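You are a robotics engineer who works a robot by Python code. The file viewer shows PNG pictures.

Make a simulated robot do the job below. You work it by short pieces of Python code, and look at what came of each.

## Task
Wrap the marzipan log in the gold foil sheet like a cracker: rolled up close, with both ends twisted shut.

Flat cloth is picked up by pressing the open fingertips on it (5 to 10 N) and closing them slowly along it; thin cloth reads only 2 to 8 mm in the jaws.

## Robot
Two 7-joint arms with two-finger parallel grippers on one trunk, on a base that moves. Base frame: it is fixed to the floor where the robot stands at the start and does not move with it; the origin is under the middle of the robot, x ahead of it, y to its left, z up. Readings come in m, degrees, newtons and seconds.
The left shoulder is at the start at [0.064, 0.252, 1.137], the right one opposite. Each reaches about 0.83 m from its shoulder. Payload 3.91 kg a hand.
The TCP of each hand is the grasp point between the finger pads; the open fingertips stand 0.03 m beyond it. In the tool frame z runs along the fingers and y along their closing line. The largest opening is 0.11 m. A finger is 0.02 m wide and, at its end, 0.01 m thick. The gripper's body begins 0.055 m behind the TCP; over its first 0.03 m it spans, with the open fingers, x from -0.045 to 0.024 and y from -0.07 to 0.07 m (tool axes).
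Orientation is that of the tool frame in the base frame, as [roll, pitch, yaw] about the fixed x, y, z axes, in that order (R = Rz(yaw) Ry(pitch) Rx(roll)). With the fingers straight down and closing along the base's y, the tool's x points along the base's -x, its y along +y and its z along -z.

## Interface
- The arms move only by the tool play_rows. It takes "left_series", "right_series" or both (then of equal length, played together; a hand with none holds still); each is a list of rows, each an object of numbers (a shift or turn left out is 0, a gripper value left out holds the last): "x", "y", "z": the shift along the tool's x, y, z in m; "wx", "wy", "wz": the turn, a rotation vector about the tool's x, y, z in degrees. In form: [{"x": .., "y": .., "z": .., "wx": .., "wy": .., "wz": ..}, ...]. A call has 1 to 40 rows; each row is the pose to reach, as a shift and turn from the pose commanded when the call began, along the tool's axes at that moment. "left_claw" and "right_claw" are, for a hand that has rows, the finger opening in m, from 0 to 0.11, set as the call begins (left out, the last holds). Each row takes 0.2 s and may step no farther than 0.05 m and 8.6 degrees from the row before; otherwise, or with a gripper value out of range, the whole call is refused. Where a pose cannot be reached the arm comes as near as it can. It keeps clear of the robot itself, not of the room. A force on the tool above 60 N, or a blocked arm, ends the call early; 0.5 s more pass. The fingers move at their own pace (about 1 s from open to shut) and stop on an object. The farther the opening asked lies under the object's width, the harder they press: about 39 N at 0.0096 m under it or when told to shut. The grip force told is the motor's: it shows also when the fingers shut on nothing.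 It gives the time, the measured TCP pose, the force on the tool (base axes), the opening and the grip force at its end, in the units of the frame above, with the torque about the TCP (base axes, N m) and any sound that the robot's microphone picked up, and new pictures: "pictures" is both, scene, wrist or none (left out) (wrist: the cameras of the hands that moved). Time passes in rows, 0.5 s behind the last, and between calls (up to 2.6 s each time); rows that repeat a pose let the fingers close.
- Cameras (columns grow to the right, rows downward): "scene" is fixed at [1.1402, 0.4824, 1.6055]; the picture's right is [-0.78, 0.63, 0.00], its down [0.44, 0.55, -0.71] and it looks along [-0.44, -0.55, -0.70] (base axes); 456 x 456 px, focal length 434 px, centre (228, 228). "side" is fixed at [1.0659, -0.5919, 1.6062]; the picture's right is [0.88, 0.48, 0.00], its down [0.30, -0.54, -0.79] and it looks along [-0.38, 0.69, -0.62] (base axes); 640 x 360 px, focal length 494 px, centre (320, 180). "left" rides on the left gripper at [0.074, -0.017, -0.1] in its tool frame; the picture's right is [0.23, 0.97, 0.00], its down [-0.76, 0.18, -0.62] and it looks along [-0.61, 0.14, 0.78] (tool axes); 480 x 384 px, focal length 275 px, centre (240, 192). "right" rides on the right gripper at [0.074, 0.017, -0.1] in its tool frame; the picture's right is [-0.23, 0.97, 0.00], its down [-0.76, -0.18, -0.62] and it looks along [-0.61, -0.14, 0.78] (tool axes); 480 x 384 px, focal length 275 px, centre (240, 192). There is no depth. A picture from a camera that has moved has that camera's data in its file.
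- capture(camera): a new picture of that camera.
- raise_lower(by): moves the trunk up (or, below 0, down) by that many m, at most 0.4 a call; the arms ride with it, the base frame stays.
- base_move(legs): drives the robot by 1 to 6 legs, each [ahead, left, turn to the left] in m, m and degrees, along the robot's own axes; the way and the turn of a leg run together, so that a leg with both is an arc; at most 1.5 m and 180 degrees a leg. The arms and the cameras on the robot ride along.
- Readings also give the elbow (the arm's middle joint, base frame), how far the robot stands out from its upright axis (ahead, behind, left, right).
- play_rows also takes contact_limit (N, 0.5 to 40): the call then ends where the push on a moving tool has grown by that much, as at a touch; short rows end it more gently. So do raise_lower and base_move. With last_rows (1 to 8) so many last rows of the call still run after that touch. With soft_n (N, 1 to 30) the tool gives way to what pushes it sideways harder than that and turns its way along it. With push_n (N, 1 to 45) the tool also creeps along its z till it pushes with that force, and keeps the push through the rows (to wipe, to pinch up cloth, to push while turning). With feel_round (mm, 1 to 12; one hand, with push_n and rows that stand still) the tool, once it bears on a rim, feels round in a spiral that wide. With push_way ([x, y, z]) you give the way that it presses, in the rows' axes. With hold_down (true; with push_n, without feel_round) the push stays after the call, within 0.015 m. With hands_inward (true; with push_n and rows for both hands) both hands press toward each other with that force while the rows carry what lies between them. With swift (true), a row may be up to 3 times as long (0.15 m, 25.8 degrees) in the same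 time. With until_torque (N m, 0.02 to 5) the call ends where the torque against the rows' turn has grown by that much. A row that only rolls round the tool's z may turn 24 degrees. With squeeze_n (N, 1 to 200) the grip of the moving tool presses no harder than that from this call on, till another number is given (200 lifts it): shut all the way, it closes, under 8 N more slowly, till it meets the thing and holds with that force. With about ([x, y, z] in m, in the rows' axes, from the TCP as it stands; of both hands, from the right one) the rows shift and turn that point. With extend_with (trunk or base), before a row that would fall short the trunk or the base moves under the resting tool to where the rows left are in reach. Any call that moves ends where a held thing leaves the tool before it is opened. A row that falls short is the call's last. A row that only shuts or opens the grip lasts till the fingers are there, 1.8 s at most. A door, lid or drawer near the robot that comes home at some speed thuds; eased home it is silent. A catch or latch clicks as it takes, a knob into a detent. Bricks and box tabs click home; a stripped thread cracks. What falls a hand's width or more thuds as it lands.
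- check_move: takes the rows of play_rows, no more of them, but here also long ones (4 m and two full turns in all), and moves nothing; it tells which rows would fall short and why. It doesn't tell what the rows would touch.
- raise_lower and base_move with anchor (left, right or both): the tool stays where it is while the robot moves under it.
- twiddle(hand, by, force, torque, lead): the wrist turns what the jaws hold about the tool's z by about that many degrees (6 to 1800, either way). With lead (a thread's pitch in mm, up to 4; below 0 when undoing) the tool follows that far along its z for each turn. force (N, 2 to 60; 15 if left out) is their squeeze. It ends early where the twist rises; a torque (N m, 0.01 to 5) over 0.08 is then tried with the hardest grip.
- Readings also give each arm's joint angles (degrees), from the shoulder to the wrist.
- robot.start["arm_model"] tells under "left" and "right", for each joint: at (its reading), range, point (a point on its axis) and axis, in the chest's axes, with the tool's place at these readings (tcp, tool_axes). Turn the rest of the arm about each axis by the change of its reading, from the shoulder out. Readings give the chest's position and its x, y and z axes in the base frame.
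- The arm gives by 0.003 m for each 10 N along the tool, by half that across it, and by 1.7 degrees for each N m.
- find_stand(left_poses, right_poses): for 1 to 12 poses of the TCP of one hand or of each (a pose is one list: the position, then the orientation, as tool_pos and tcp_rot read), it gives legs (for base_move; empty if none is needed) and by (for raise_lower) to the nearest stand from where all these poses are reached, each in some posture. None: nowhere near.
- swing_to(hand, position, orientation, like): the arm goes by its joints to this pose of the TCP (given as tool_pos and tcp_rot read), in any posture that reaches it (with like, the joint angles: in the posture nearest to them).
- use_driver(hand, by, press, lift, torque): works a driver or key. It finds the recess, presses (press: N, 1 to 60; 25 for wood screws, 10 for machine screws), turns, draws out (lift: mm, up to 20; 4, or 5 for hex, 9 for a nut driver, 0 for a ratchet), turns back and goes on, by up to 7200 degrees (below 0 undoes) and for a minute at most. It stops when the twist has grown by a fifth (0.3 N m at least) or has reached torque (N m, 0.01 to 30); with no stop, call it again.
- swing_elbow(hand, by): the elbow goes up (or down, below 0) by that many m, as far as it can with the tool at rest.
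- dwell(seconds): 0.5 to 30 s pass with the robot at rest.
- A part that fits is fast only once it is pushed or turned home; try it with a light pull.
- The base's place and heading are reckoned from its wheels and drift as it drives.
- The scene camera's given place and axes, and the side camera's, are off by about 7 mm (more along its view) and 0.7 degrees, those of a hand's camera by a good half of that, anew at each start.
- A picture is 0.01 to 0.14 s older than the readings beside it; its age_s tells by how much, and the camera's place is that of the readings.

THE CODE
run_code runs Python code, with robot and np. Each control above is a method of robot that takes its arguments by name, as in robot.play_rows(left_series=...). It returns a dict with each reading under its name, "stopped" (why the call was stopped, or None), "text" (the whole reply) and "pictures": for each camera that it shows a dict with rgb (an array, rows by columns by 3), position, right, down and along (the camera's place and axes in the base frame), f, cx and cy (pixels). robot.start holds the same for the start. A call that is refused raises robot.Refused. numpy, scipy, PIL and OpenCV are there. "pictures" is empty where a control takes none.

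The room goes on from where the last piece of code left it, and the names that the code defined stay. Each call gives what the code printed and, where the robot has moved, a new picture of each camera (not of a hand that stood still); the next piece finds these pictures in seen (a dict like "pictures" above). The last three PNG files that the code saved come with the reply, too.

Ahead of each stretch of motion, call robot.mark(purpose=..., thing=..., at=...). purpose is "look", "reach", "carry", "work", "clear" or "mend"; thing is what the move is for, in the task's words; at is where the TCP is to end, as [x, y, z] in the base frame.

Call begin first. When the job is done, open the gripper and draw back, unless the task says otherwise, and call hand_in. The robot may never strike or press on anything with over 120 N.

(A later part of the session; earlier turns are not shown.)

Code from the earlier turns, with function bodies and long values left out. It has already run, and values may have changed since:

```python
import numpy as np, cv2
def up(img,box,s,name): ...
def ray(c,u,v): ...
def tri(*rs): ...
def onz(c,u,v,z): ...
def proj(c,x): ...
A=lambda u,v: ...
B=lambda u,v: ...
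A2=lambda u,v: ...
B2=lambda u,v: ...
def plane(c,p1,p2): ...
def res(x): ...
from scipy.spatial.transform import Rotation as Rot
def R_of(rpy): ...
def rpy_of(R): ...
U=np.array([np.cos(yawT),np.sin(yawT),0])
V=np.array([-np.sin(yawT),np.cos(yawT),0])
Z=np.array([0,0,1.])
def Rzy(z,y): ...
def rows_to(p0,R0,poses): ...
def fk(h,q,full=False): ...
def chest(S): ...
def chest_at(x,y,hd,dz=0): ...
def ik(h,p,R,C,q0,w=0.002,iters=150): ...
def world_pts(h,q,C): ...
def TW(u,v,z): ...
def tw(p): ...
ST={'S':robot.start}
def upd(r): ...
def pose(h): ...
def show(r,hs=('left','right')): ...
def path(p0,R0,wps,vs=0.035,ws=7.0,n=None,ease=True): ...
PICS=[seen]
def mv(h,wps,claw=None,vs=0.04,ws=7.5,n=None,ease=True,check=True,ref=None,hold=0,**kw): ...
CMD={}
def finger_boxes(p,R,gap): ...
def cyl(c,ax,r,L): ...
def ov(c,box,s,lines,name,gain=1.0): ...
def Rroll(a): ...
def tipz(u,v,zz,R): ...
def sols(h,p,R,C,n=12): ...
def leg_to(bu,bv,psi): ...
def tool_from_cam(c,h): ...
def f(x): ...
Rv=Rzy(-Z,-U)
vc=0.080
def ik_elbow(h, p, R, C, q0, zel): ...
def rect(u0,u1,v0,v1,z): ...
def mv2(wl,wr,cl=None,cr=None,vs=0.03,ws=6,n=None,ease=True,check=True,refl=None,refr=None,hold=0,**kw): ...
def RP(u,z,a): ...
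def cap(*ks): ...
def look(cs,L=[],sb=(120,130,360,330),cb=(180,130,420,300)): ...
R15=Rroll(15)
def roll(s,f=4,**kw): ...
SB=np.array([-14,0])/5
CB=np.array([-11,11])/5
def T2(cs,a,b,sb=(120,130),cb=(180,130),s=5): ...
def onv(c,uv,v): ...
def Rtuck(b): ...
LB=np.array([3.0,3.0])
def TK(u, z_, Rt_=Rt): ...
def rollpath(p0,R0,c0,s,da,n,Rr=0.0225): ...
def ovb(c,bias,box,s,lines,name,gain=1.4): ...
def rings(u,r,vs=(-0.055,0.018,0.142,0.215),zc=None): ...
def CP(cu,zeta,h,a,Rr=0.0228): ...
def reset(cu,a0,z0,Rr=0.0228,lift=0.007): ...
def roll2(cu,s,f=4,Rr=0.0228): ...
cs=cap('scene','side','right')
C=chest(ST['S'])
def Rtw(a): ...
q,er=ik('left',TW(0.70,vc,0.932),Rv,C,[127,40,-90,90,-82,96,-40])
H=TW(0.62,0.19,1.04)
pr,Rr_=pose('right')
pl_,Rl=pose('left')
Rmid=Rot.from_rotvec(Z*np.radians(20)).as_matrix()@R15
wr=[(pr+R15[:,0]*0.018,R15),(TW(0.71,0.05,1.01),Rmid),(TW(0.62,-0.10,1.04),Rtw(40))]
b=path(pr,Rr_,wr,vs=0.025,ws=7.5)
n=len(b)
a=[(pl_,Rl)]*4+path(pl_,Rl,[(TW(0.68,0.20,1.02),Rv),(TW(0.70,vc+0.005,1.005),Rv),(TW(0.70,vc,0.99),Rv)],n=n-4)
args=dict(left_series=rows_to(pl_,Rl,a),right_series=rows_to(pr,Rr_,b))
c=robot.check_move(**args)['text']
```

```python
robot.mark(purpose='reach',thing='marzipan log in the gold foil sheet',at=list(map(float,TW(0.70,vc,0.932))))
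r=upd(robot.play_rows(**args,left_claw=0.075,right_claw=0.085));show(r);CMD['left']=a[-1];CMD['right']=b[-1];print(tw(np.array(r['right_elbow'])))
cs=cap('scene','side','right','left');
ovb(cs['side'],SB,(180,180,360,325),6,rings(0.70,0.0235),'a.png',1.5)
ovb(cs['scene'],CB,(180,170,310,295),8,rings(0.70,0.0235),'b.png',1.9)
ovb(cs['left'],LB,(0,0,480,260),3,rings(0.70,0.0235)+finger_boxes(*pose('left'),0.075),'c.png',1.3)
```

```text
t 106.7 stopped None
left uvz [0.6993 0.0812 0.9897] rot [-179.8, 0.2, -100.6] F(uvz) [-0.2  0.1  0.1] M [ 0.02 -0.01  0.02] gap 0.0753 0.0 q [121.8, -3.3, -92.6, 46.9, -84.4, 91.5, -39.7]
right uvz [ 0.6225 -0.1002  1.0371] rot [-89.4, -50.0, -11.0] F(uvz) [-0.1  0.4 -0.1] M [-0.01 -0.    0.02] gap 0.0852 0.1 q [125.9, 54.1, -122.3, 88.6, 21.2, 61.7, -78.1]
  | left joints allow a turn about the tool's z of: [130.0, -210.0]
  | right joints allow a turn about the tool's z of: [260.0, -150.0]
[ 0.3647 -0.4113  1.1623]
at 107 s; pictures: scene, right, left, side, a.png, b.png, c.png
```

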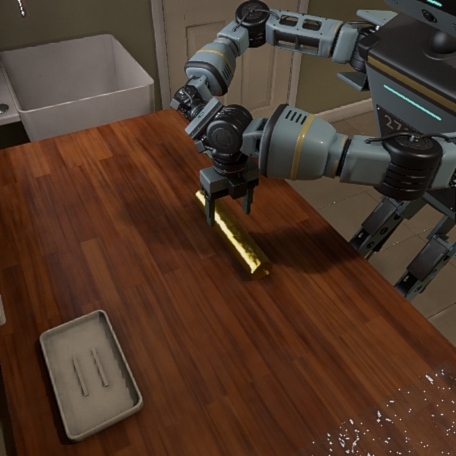

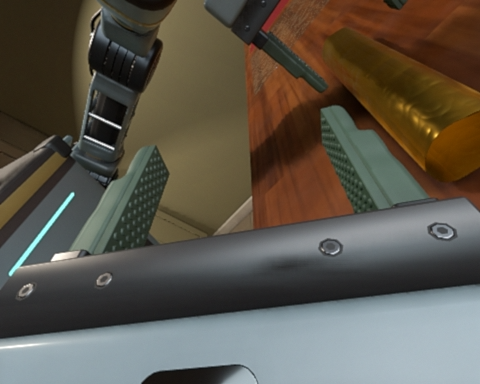

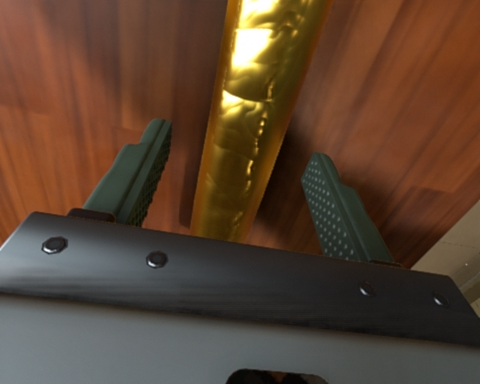

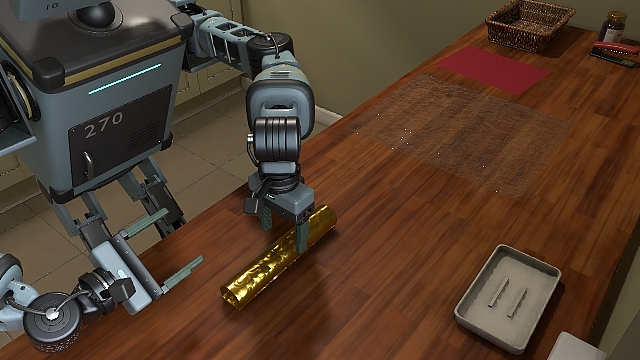

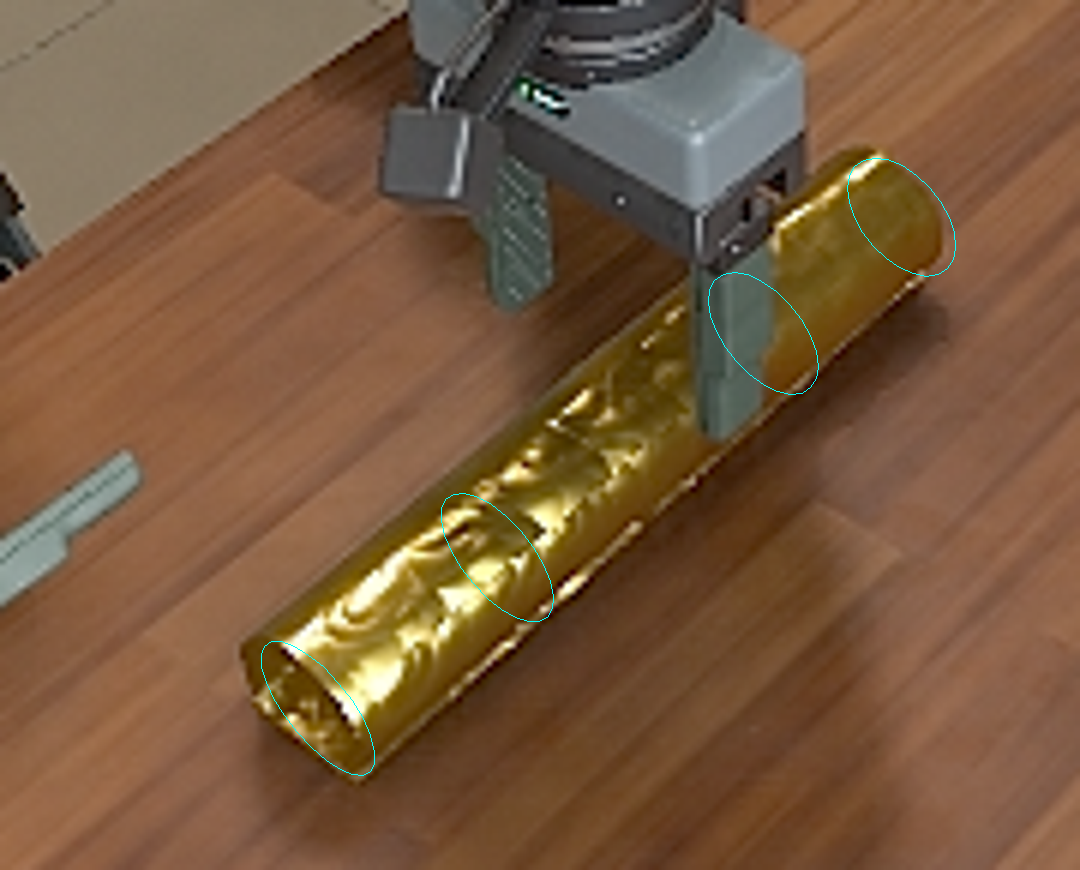

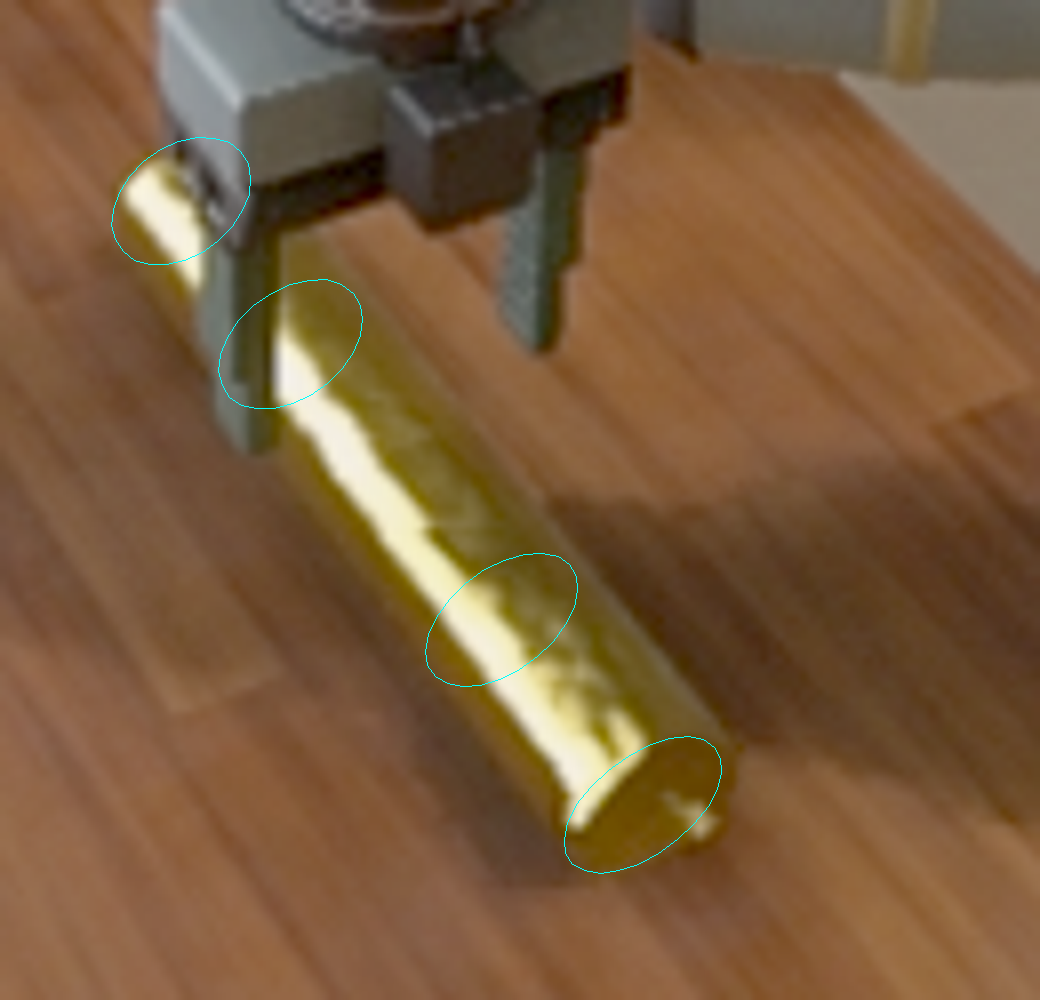

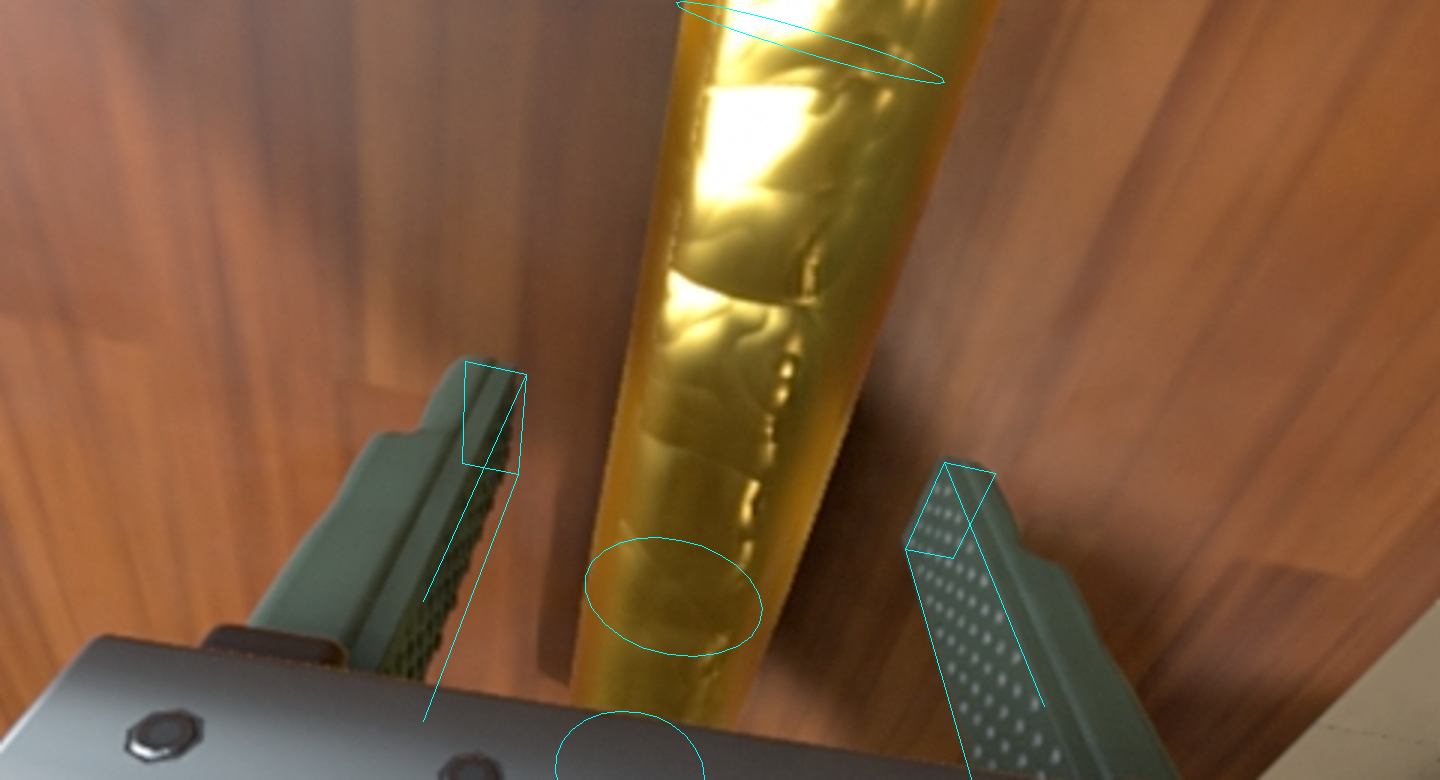

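```python
PICS.append(cs)
r=mv('left',[(TW(0.6985,0.079,0.932),Rv)],vs=0.014,ref=CMD['left'])
r=upd(robot.play_rows(left_series=[{}]*6,left_claw=0.0,squeeze_n=22));show(r,('left',))
pg,Rg_=pose('left');print(tw(pg))
ok=0.038<ST['S']['left_finger_gap']<0.052 and ST['S']['left_gripper_force']>15
if ok:
    robot.mark(purpose='carry',thing='marzipan log in the gold foil sheet',at=list(map(float,H+Z*0.01)))
    pl_,Rl=CMD['left']
    a=path(pl_,Rl,[(pl_+Z*0.025+V*0.005,Rv),(H+Z*0.01,Rv)],n=12)
    rr=[dict(wz=float(x)) for x in 220*np.cumsum([1/3,2/3]+[1]*8+[2/3,1/3])/10]
    args=dict(left_series=rows_to(pl_,Rl,a),right_series=rr)
    c=robot.check_move(**args)['text'];print(c)
    if 'fall short' not in c:
        r=upd(robot.play_rows(**args));show(r);CMD['left']=a[-1];CMD['right']=(CMD['right'][0],Rtw(260))
```

```text
t 108.6 stopped None
left uvz [0.698  0.08   0.9326] rot [-179.8, 0.1, -100.6] F(uvz) [ 0.1 -1.1  0.5] M [0.03 0.02 0.  ] gap 0.0753 0.0 q [116.8, -3.1, -94.7, 47.7, -86.8, 86.6, -39.1]
  | left joints allow a turn about the tool's z of: [130.0, -210.0]
t 111.1 stopped None
left uvz [0.6985 0.0799 0.9324] rot [-179.8, 0.1, -100.6] F(uvz) [ 0.8 -0.1 -0.2] M [-0.01 -0.01 -0.01] gap 0.0447 19.1 q [116.7, -3.3, -94.7, 47.4, -86.8, 86.6, -39.3]
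  | left joints allow a turn about the tool's z of: [130.0, -210.0]
[0.6985 0.0799 0.9324]
every row is in reach
t 114.0 stopped None
left uvz [0.6201 0.1913 1.0485] rot [-179.9, 0.1, -100.6] F(uvz) [-0.  -0.4 -1.7] M [ 0.03  0.02 -0.01] gap 0.0447 19.6 q [128.9, 23.7, -90.5, 87.3, -79.0, 94.9, -25.9]
right uvz [ 0.6208 -0.1015  1.0361] rot [89.6, 9.8, 169.4] F(uvz) [-1.2 -0.  -0.3] M [ 0.01  0.   -0.02] gap 0.0852 0.1 q [126.8, 53.7, -123.6, 88.4, 22.1, 62.3, 141.6]
  | left joints allow a turn about the tool's z of: [140.0, -200.0]
  | right joints allow a turn about the tool's z of: [40.0, -360.0]
at 114 s; pictures: scene, right, left, side
```

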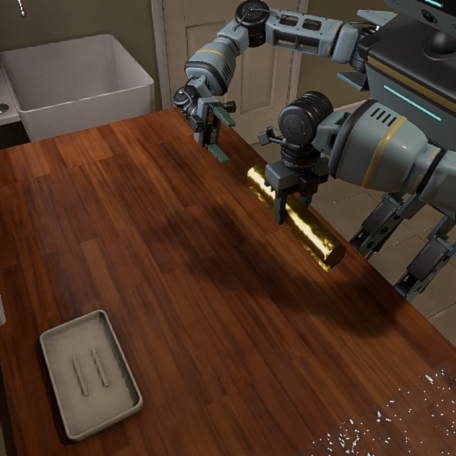

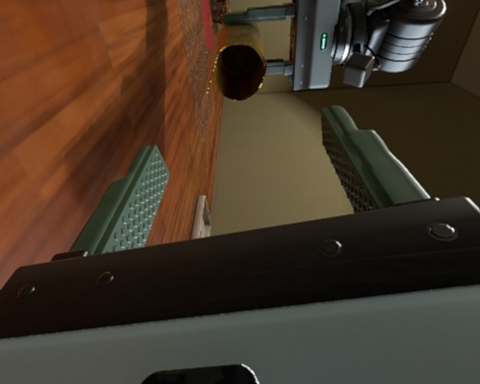

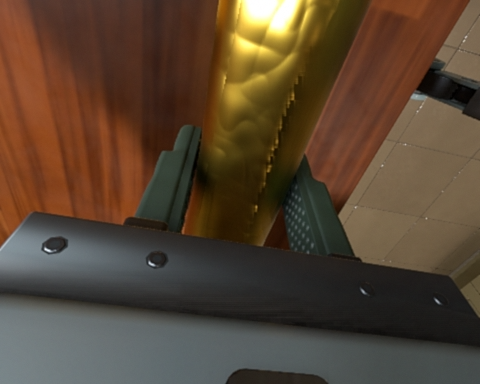

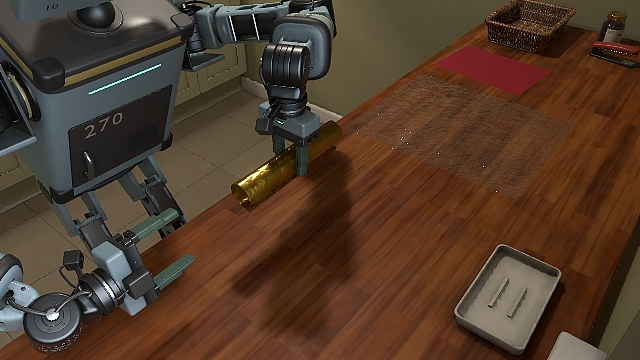

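```python
cs=seen;PICS.append(cs)
pl_,Rl=pose('left');ax0=pl_+Rl[:,2]*0.010
def ringsA(c,r,ss=(-0.135,-0.0625,0.0625,0.135)):
    return [[c+V*s+r*(U*np.cos(t)+Z*np.sin(t)) for t in np.linspace(0,2*np.pi,25)] for s in ss]
print(tw(ax0))
ovb(cs['side'],SB,(220,105,355,220),8,ringsA(ax0,0.0235),'a.png',1.6)
ovb(cs['scene'],CB,(235,150,360,280),8,ringsA(ax0,0.0235),'b.png',1.9)
RB=np.array([1.0,-5.0])
ovb(cs['right'],RB,(170,0,330,130),7,ringsA(ax0,0.0235),'c.png',2.3)
```

```text
[0.6201 0.1913 1.0385]
at 114 s; pictures: a.png, b.png, c.png
```

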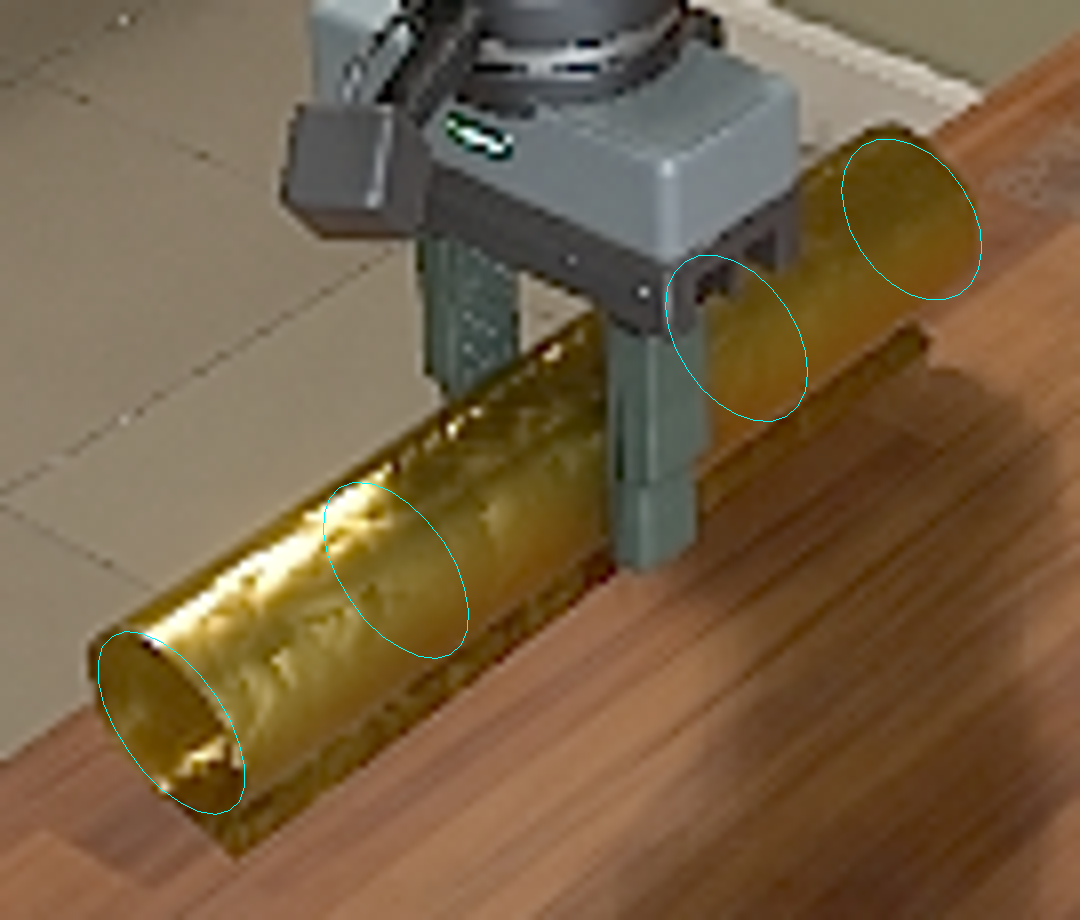

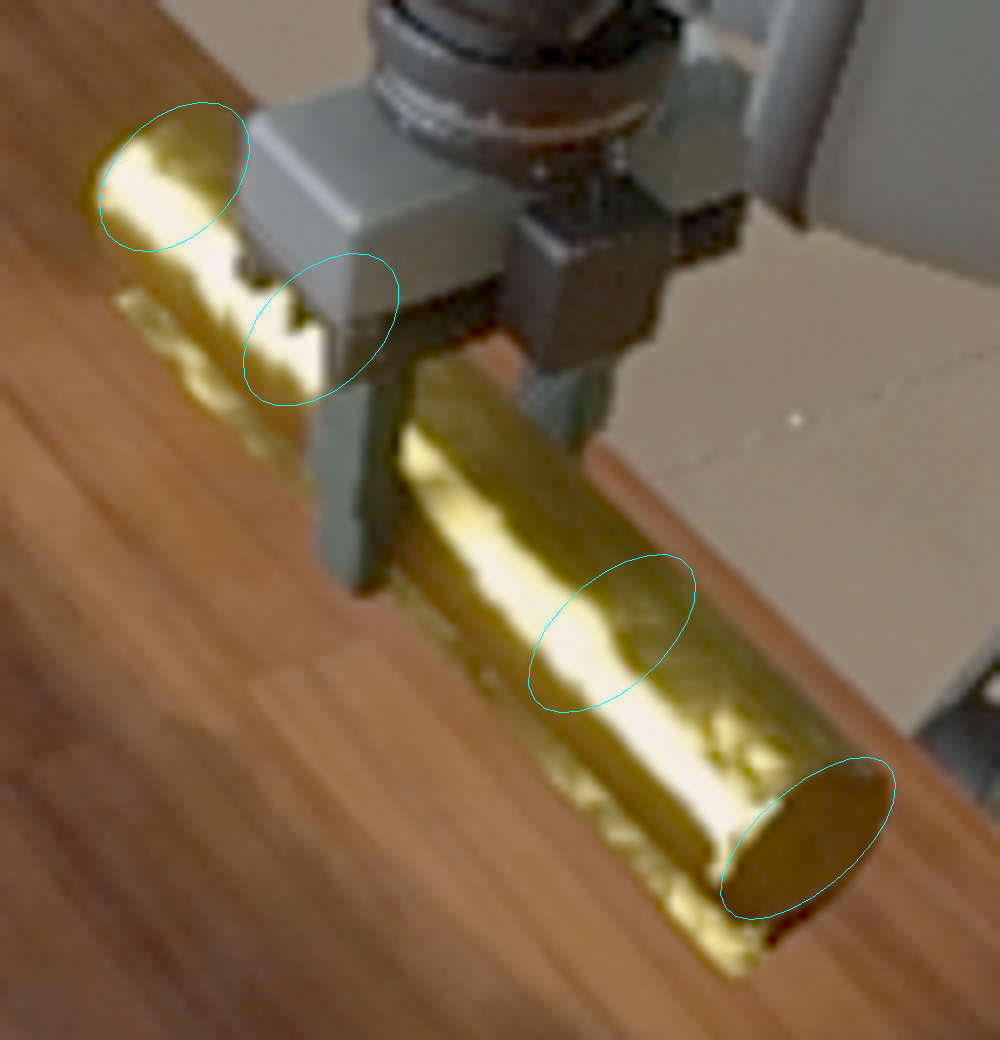

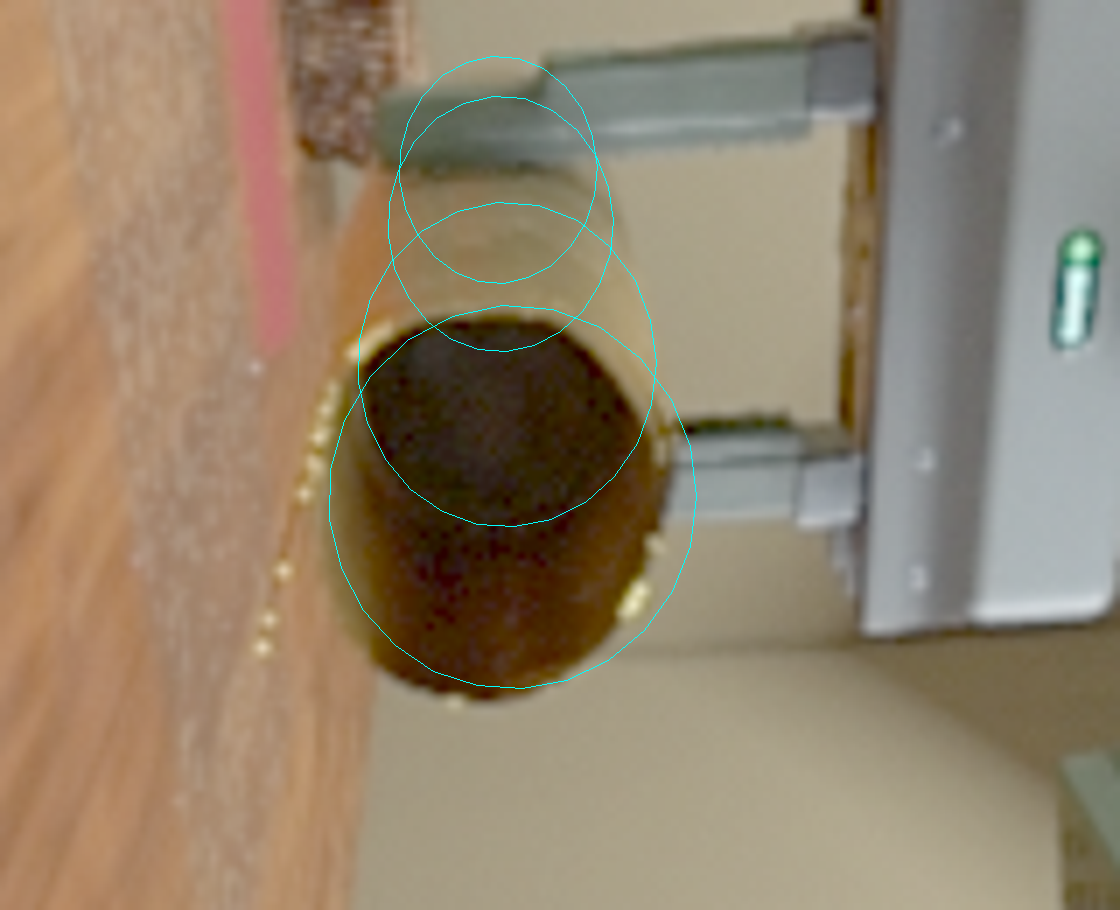

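```python
AX=TW(0.620,0.1913,1.0385)
def TP(d,a): return (AX-V*(d+0.03),Rtw(a))   # fingertips d from the roll's middle
robot.mark(purpose='reach',thing='end of the gold foil sheet',at=list(map(float,TP(0.103,280)[0])))
r=mv('right',[TP(0.16,280),TP(0.103,280)],vs=0.02,ws=4,claw=0.09)
robot.mark(purpose='work',thing='end of the gold foil sheet',at=list(map(float,TP(0.100,280)[0])))
r=mv('right',[TP(0.101,280)],n=7,ease=False,ref=CMD['right'],claw=0.0,squeeze_n=25,check=False);show(r,('left',))
def look2(gain=1.5):
    cs=cap('scene','side','right');PICS.append(cs)
    ov(cs['side'],(200,105,355,240),7,[],'a.png',gain);ov(cs['scene'],(215,130,360,280),7,[],'b.png',1.9);ov(cs['right'],(90,0,390,240),4,[],'c.png',1.6);return cs
cs=look2()
```

```text
t 116.5 stopped None
right uvz [0.6223 0.0608 1.0379] rot [89.8, -9.8, 169.4] F(uvz) [0.6 0.6 0.2] M [ 0.   -0.01  0.02] gap 0.0901 0.1 q [123.6, 37.6, -117.9, 93.4, 33.3, 42.9, 153.2]
  | right joints allow a turn about the tool's z of: [30.0, -360.0]
t 121.2 stopped None
right uvz [0.6207 0.0612 1.0383] rot [89.8, -9.9, 169.5] F(uvz) [ 0.4 -0.  -0.5] M [ 0.03 -0.    0.  ] gap 0.0019 23.9 q [125.1, 37.1, -119.3, 93.6, 35.1, 43.2, 152.2]
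  | right joints allow a turn about the tool's z of: [30.0, -360.0]
t 121.2 stopped None
left uvz [0.6202 0.1916 1.0489] rot [-179.9, 0.2, -100.6] F(uvz) [-0.8  0.4 -2.4] M [ 0.02 -0.02  0.04] gap 0.0447 19.5 q [129.3, 23.7, -90.3, 87.3, -78.9, 95.2, -25.8]
  | right joints allow a turn about the tool's z of: [30.0, -360.0]
at 121 s; pictures: scene, right, side, a.png, b.png, c.png
```

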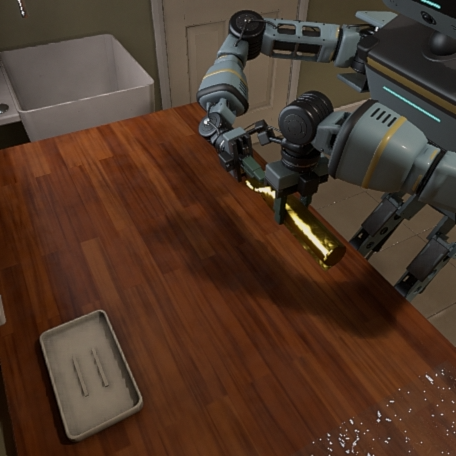

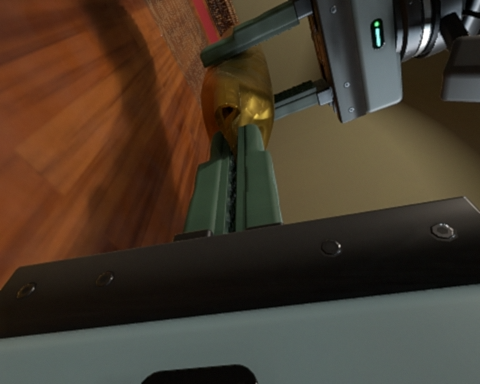

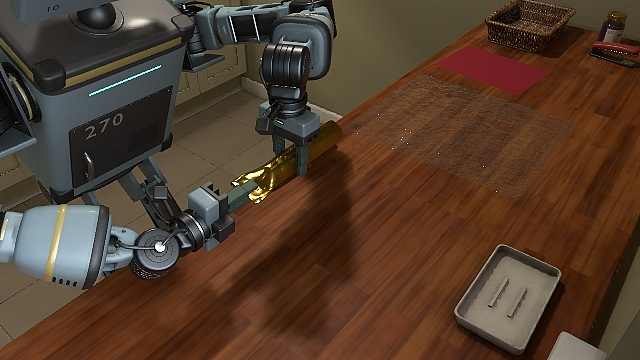

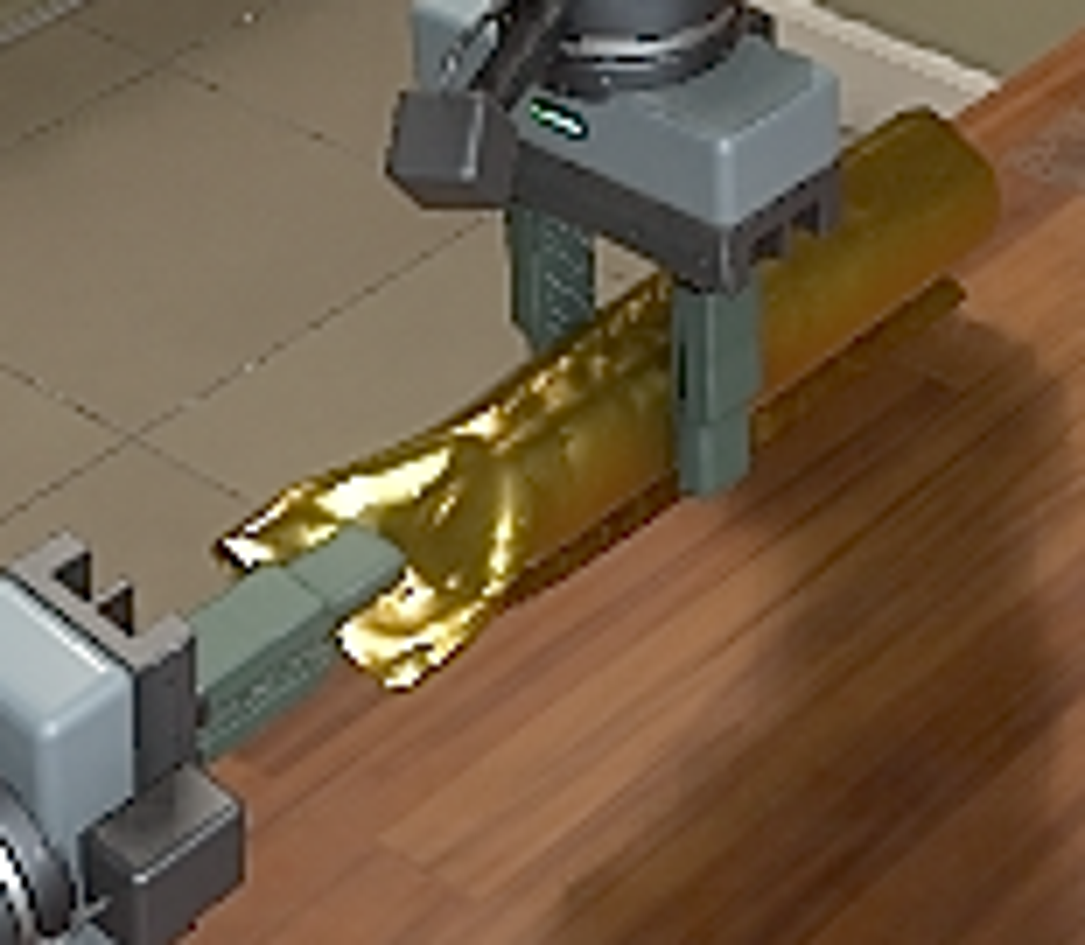

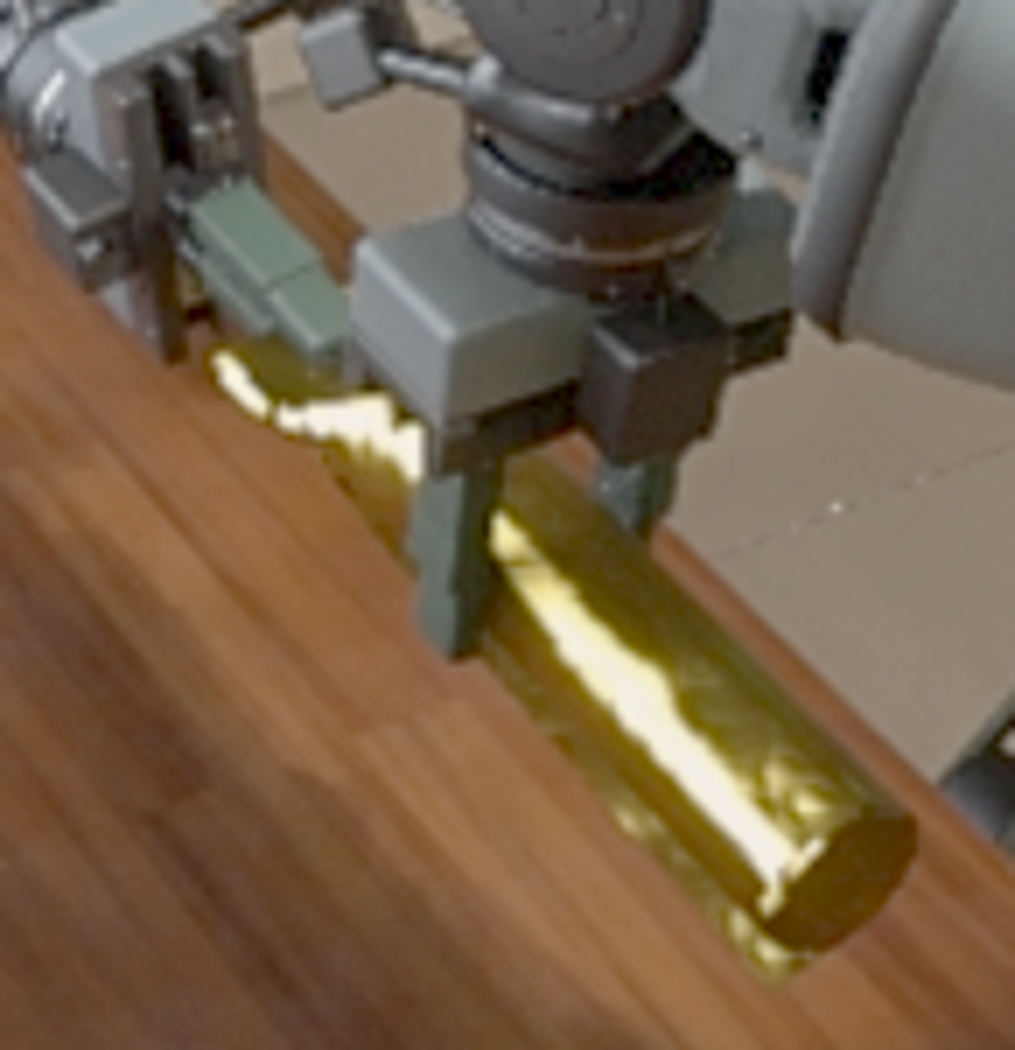

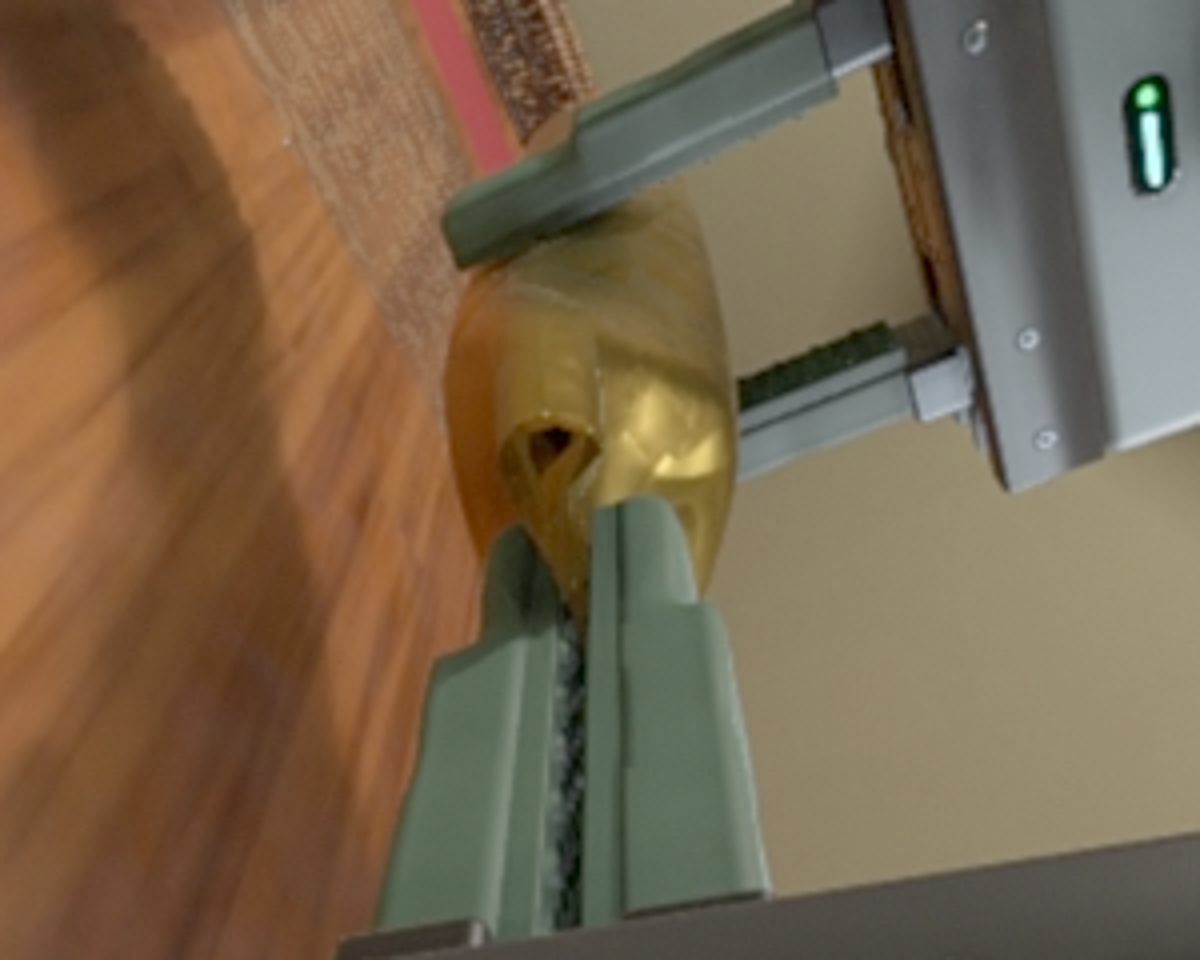

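```python
def twist(deg,feed,step=8.0,**kw):
    n=int(np.ceil(abs(deg)/step));rows=[dict(wz=float(deg*k/n),z=float(feed*k/n)) for k in range(1,n+1)]
    p,R=CMD['right'];CMD['right']=(p+R[:,2]*feed,R@Rot.from_euler('z',deg,degrees=True).as_matrix())
    r=upd(robot.play_rows(right_series=rows,**kw));show(r);return r
r=twist(-120,0.003)
cs=look2()
```

```text
t 124.7 stopped None
left uvz [0.62   0.1895 1.0484] rot [-179.8, -0.1, -100.9] F(uvz) [-0.6 -4.8 -2.6] M [-0.01 -0.04 -0.01] gap 0.0447 20.2 q [129.5, 23.6, -90.2, 87.4, -78.8, 95.2, -25.8]
right uvz [0.6194 0.0665 1.0386] rot [-89.3, 69.8, -10.0] F(uvz) [ 0.7  4.9 -0.1] M [ 0.02  0.06 -0.07] gap 0.0019 23.8 q [105.3, 40.9, -90.4, 94.2, 1.0, 36.6, 57.1]
  | right joints allow a turn about the tool's z of: [150.0, -270.0]
at 125 s; pictures: scene, right, side, a.png, b.png, c.png
```

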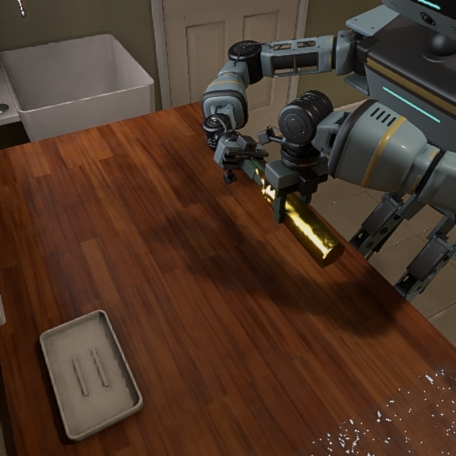

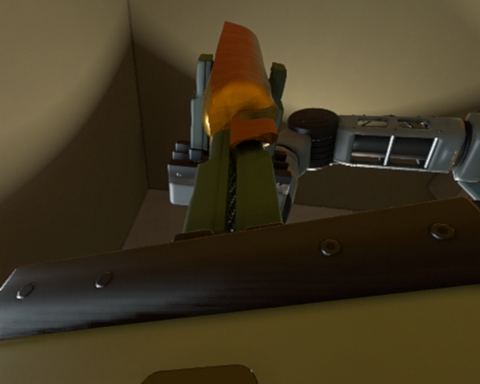

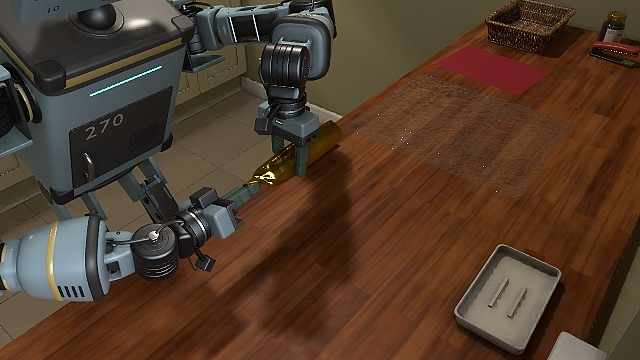

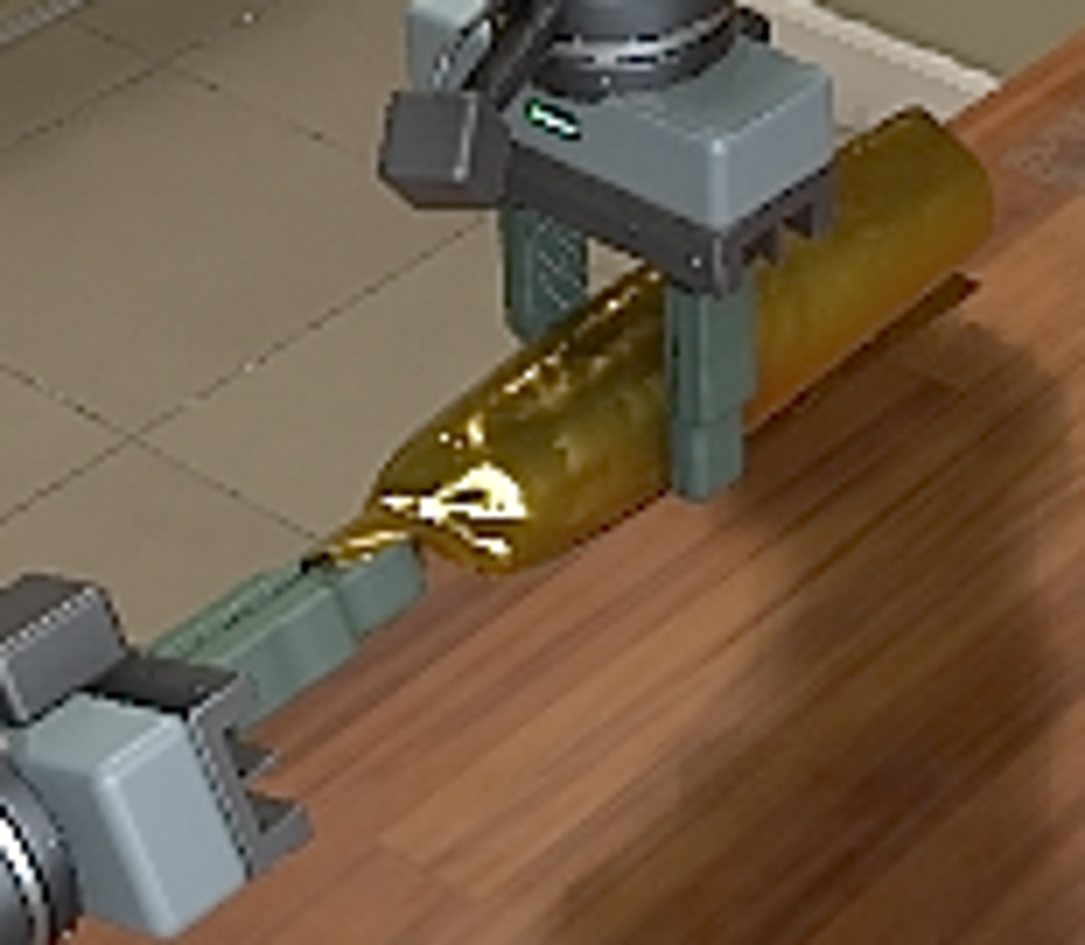

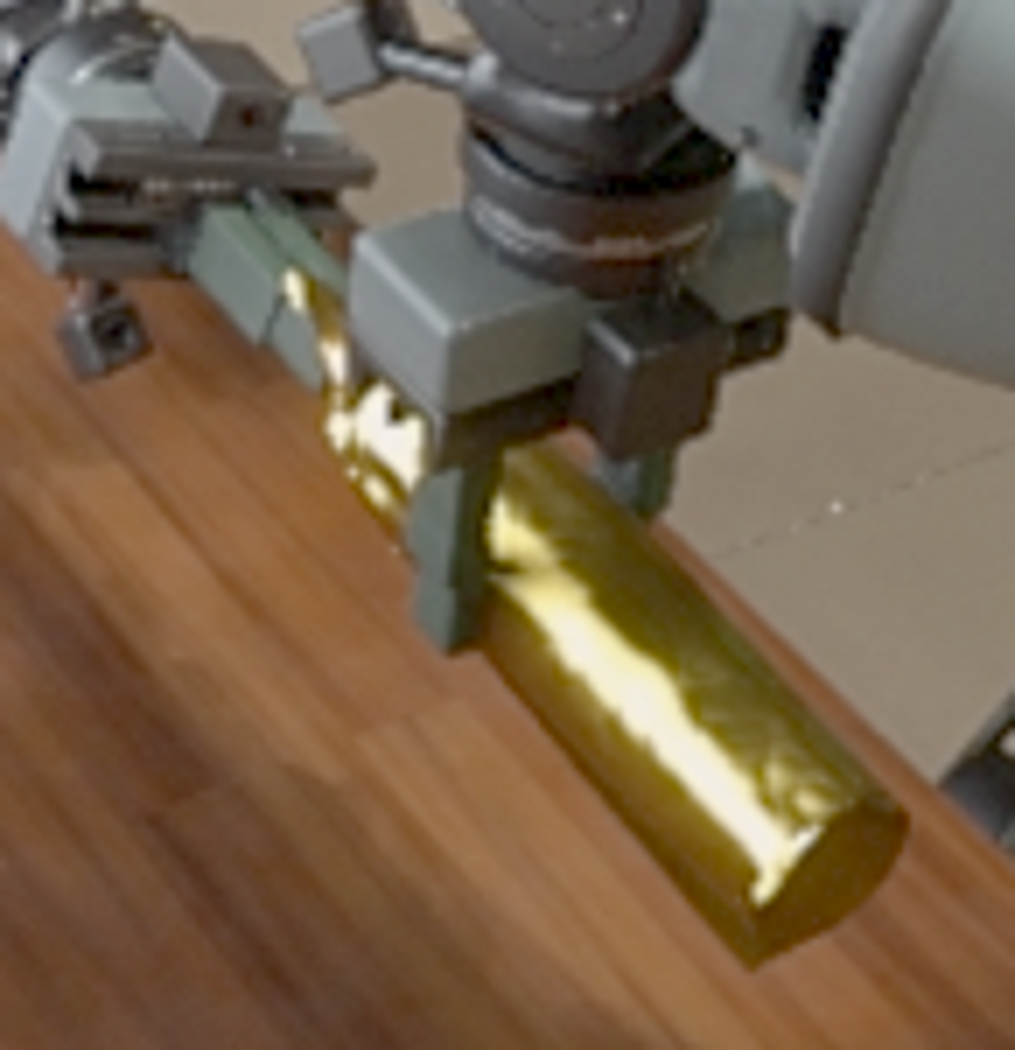

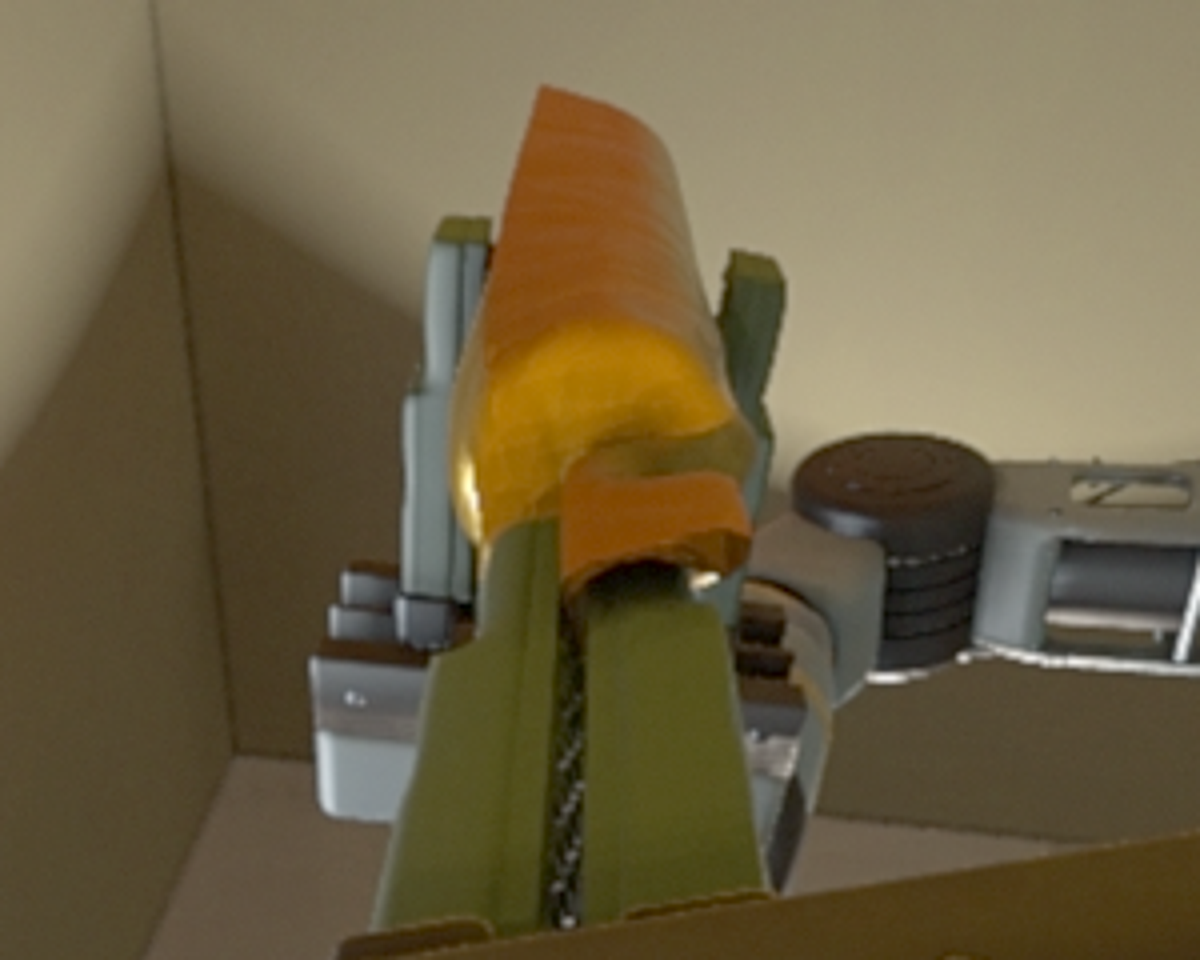

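```python
r=twist(-110,0.007,contact_limit=7)
cs=look2()
```

```text
t 127.9 stopped None
left uvz [0.6205 0.1892 1.0487] rot [-179.6, -0.1, -100.7] F(uvz) [ 1.2 -7.6 -1.8] M [-0.08 -0.09  0.07] gap 0.0447 18.9 q [129.4, 23.6, -90.2, 87.4, -78.9, 94.9, -25.6]
right uvz [0.6205 0.0742 1.0389] rot [-89.9, -40.2, -10.6] F(uvz) [-1.6  6.9 -0.2] M [-0.03  0.09  0.03] gap 0.0019 23.6 q [87.9, 36.9, -65.4, 93.9, -31.1, 40.1, -28.9]
  | right joints allow a turn about the tool's z of: [260.0, -160.0]
at 128 s; pictures: scene, right, side, a.png, b.png, c.png
```

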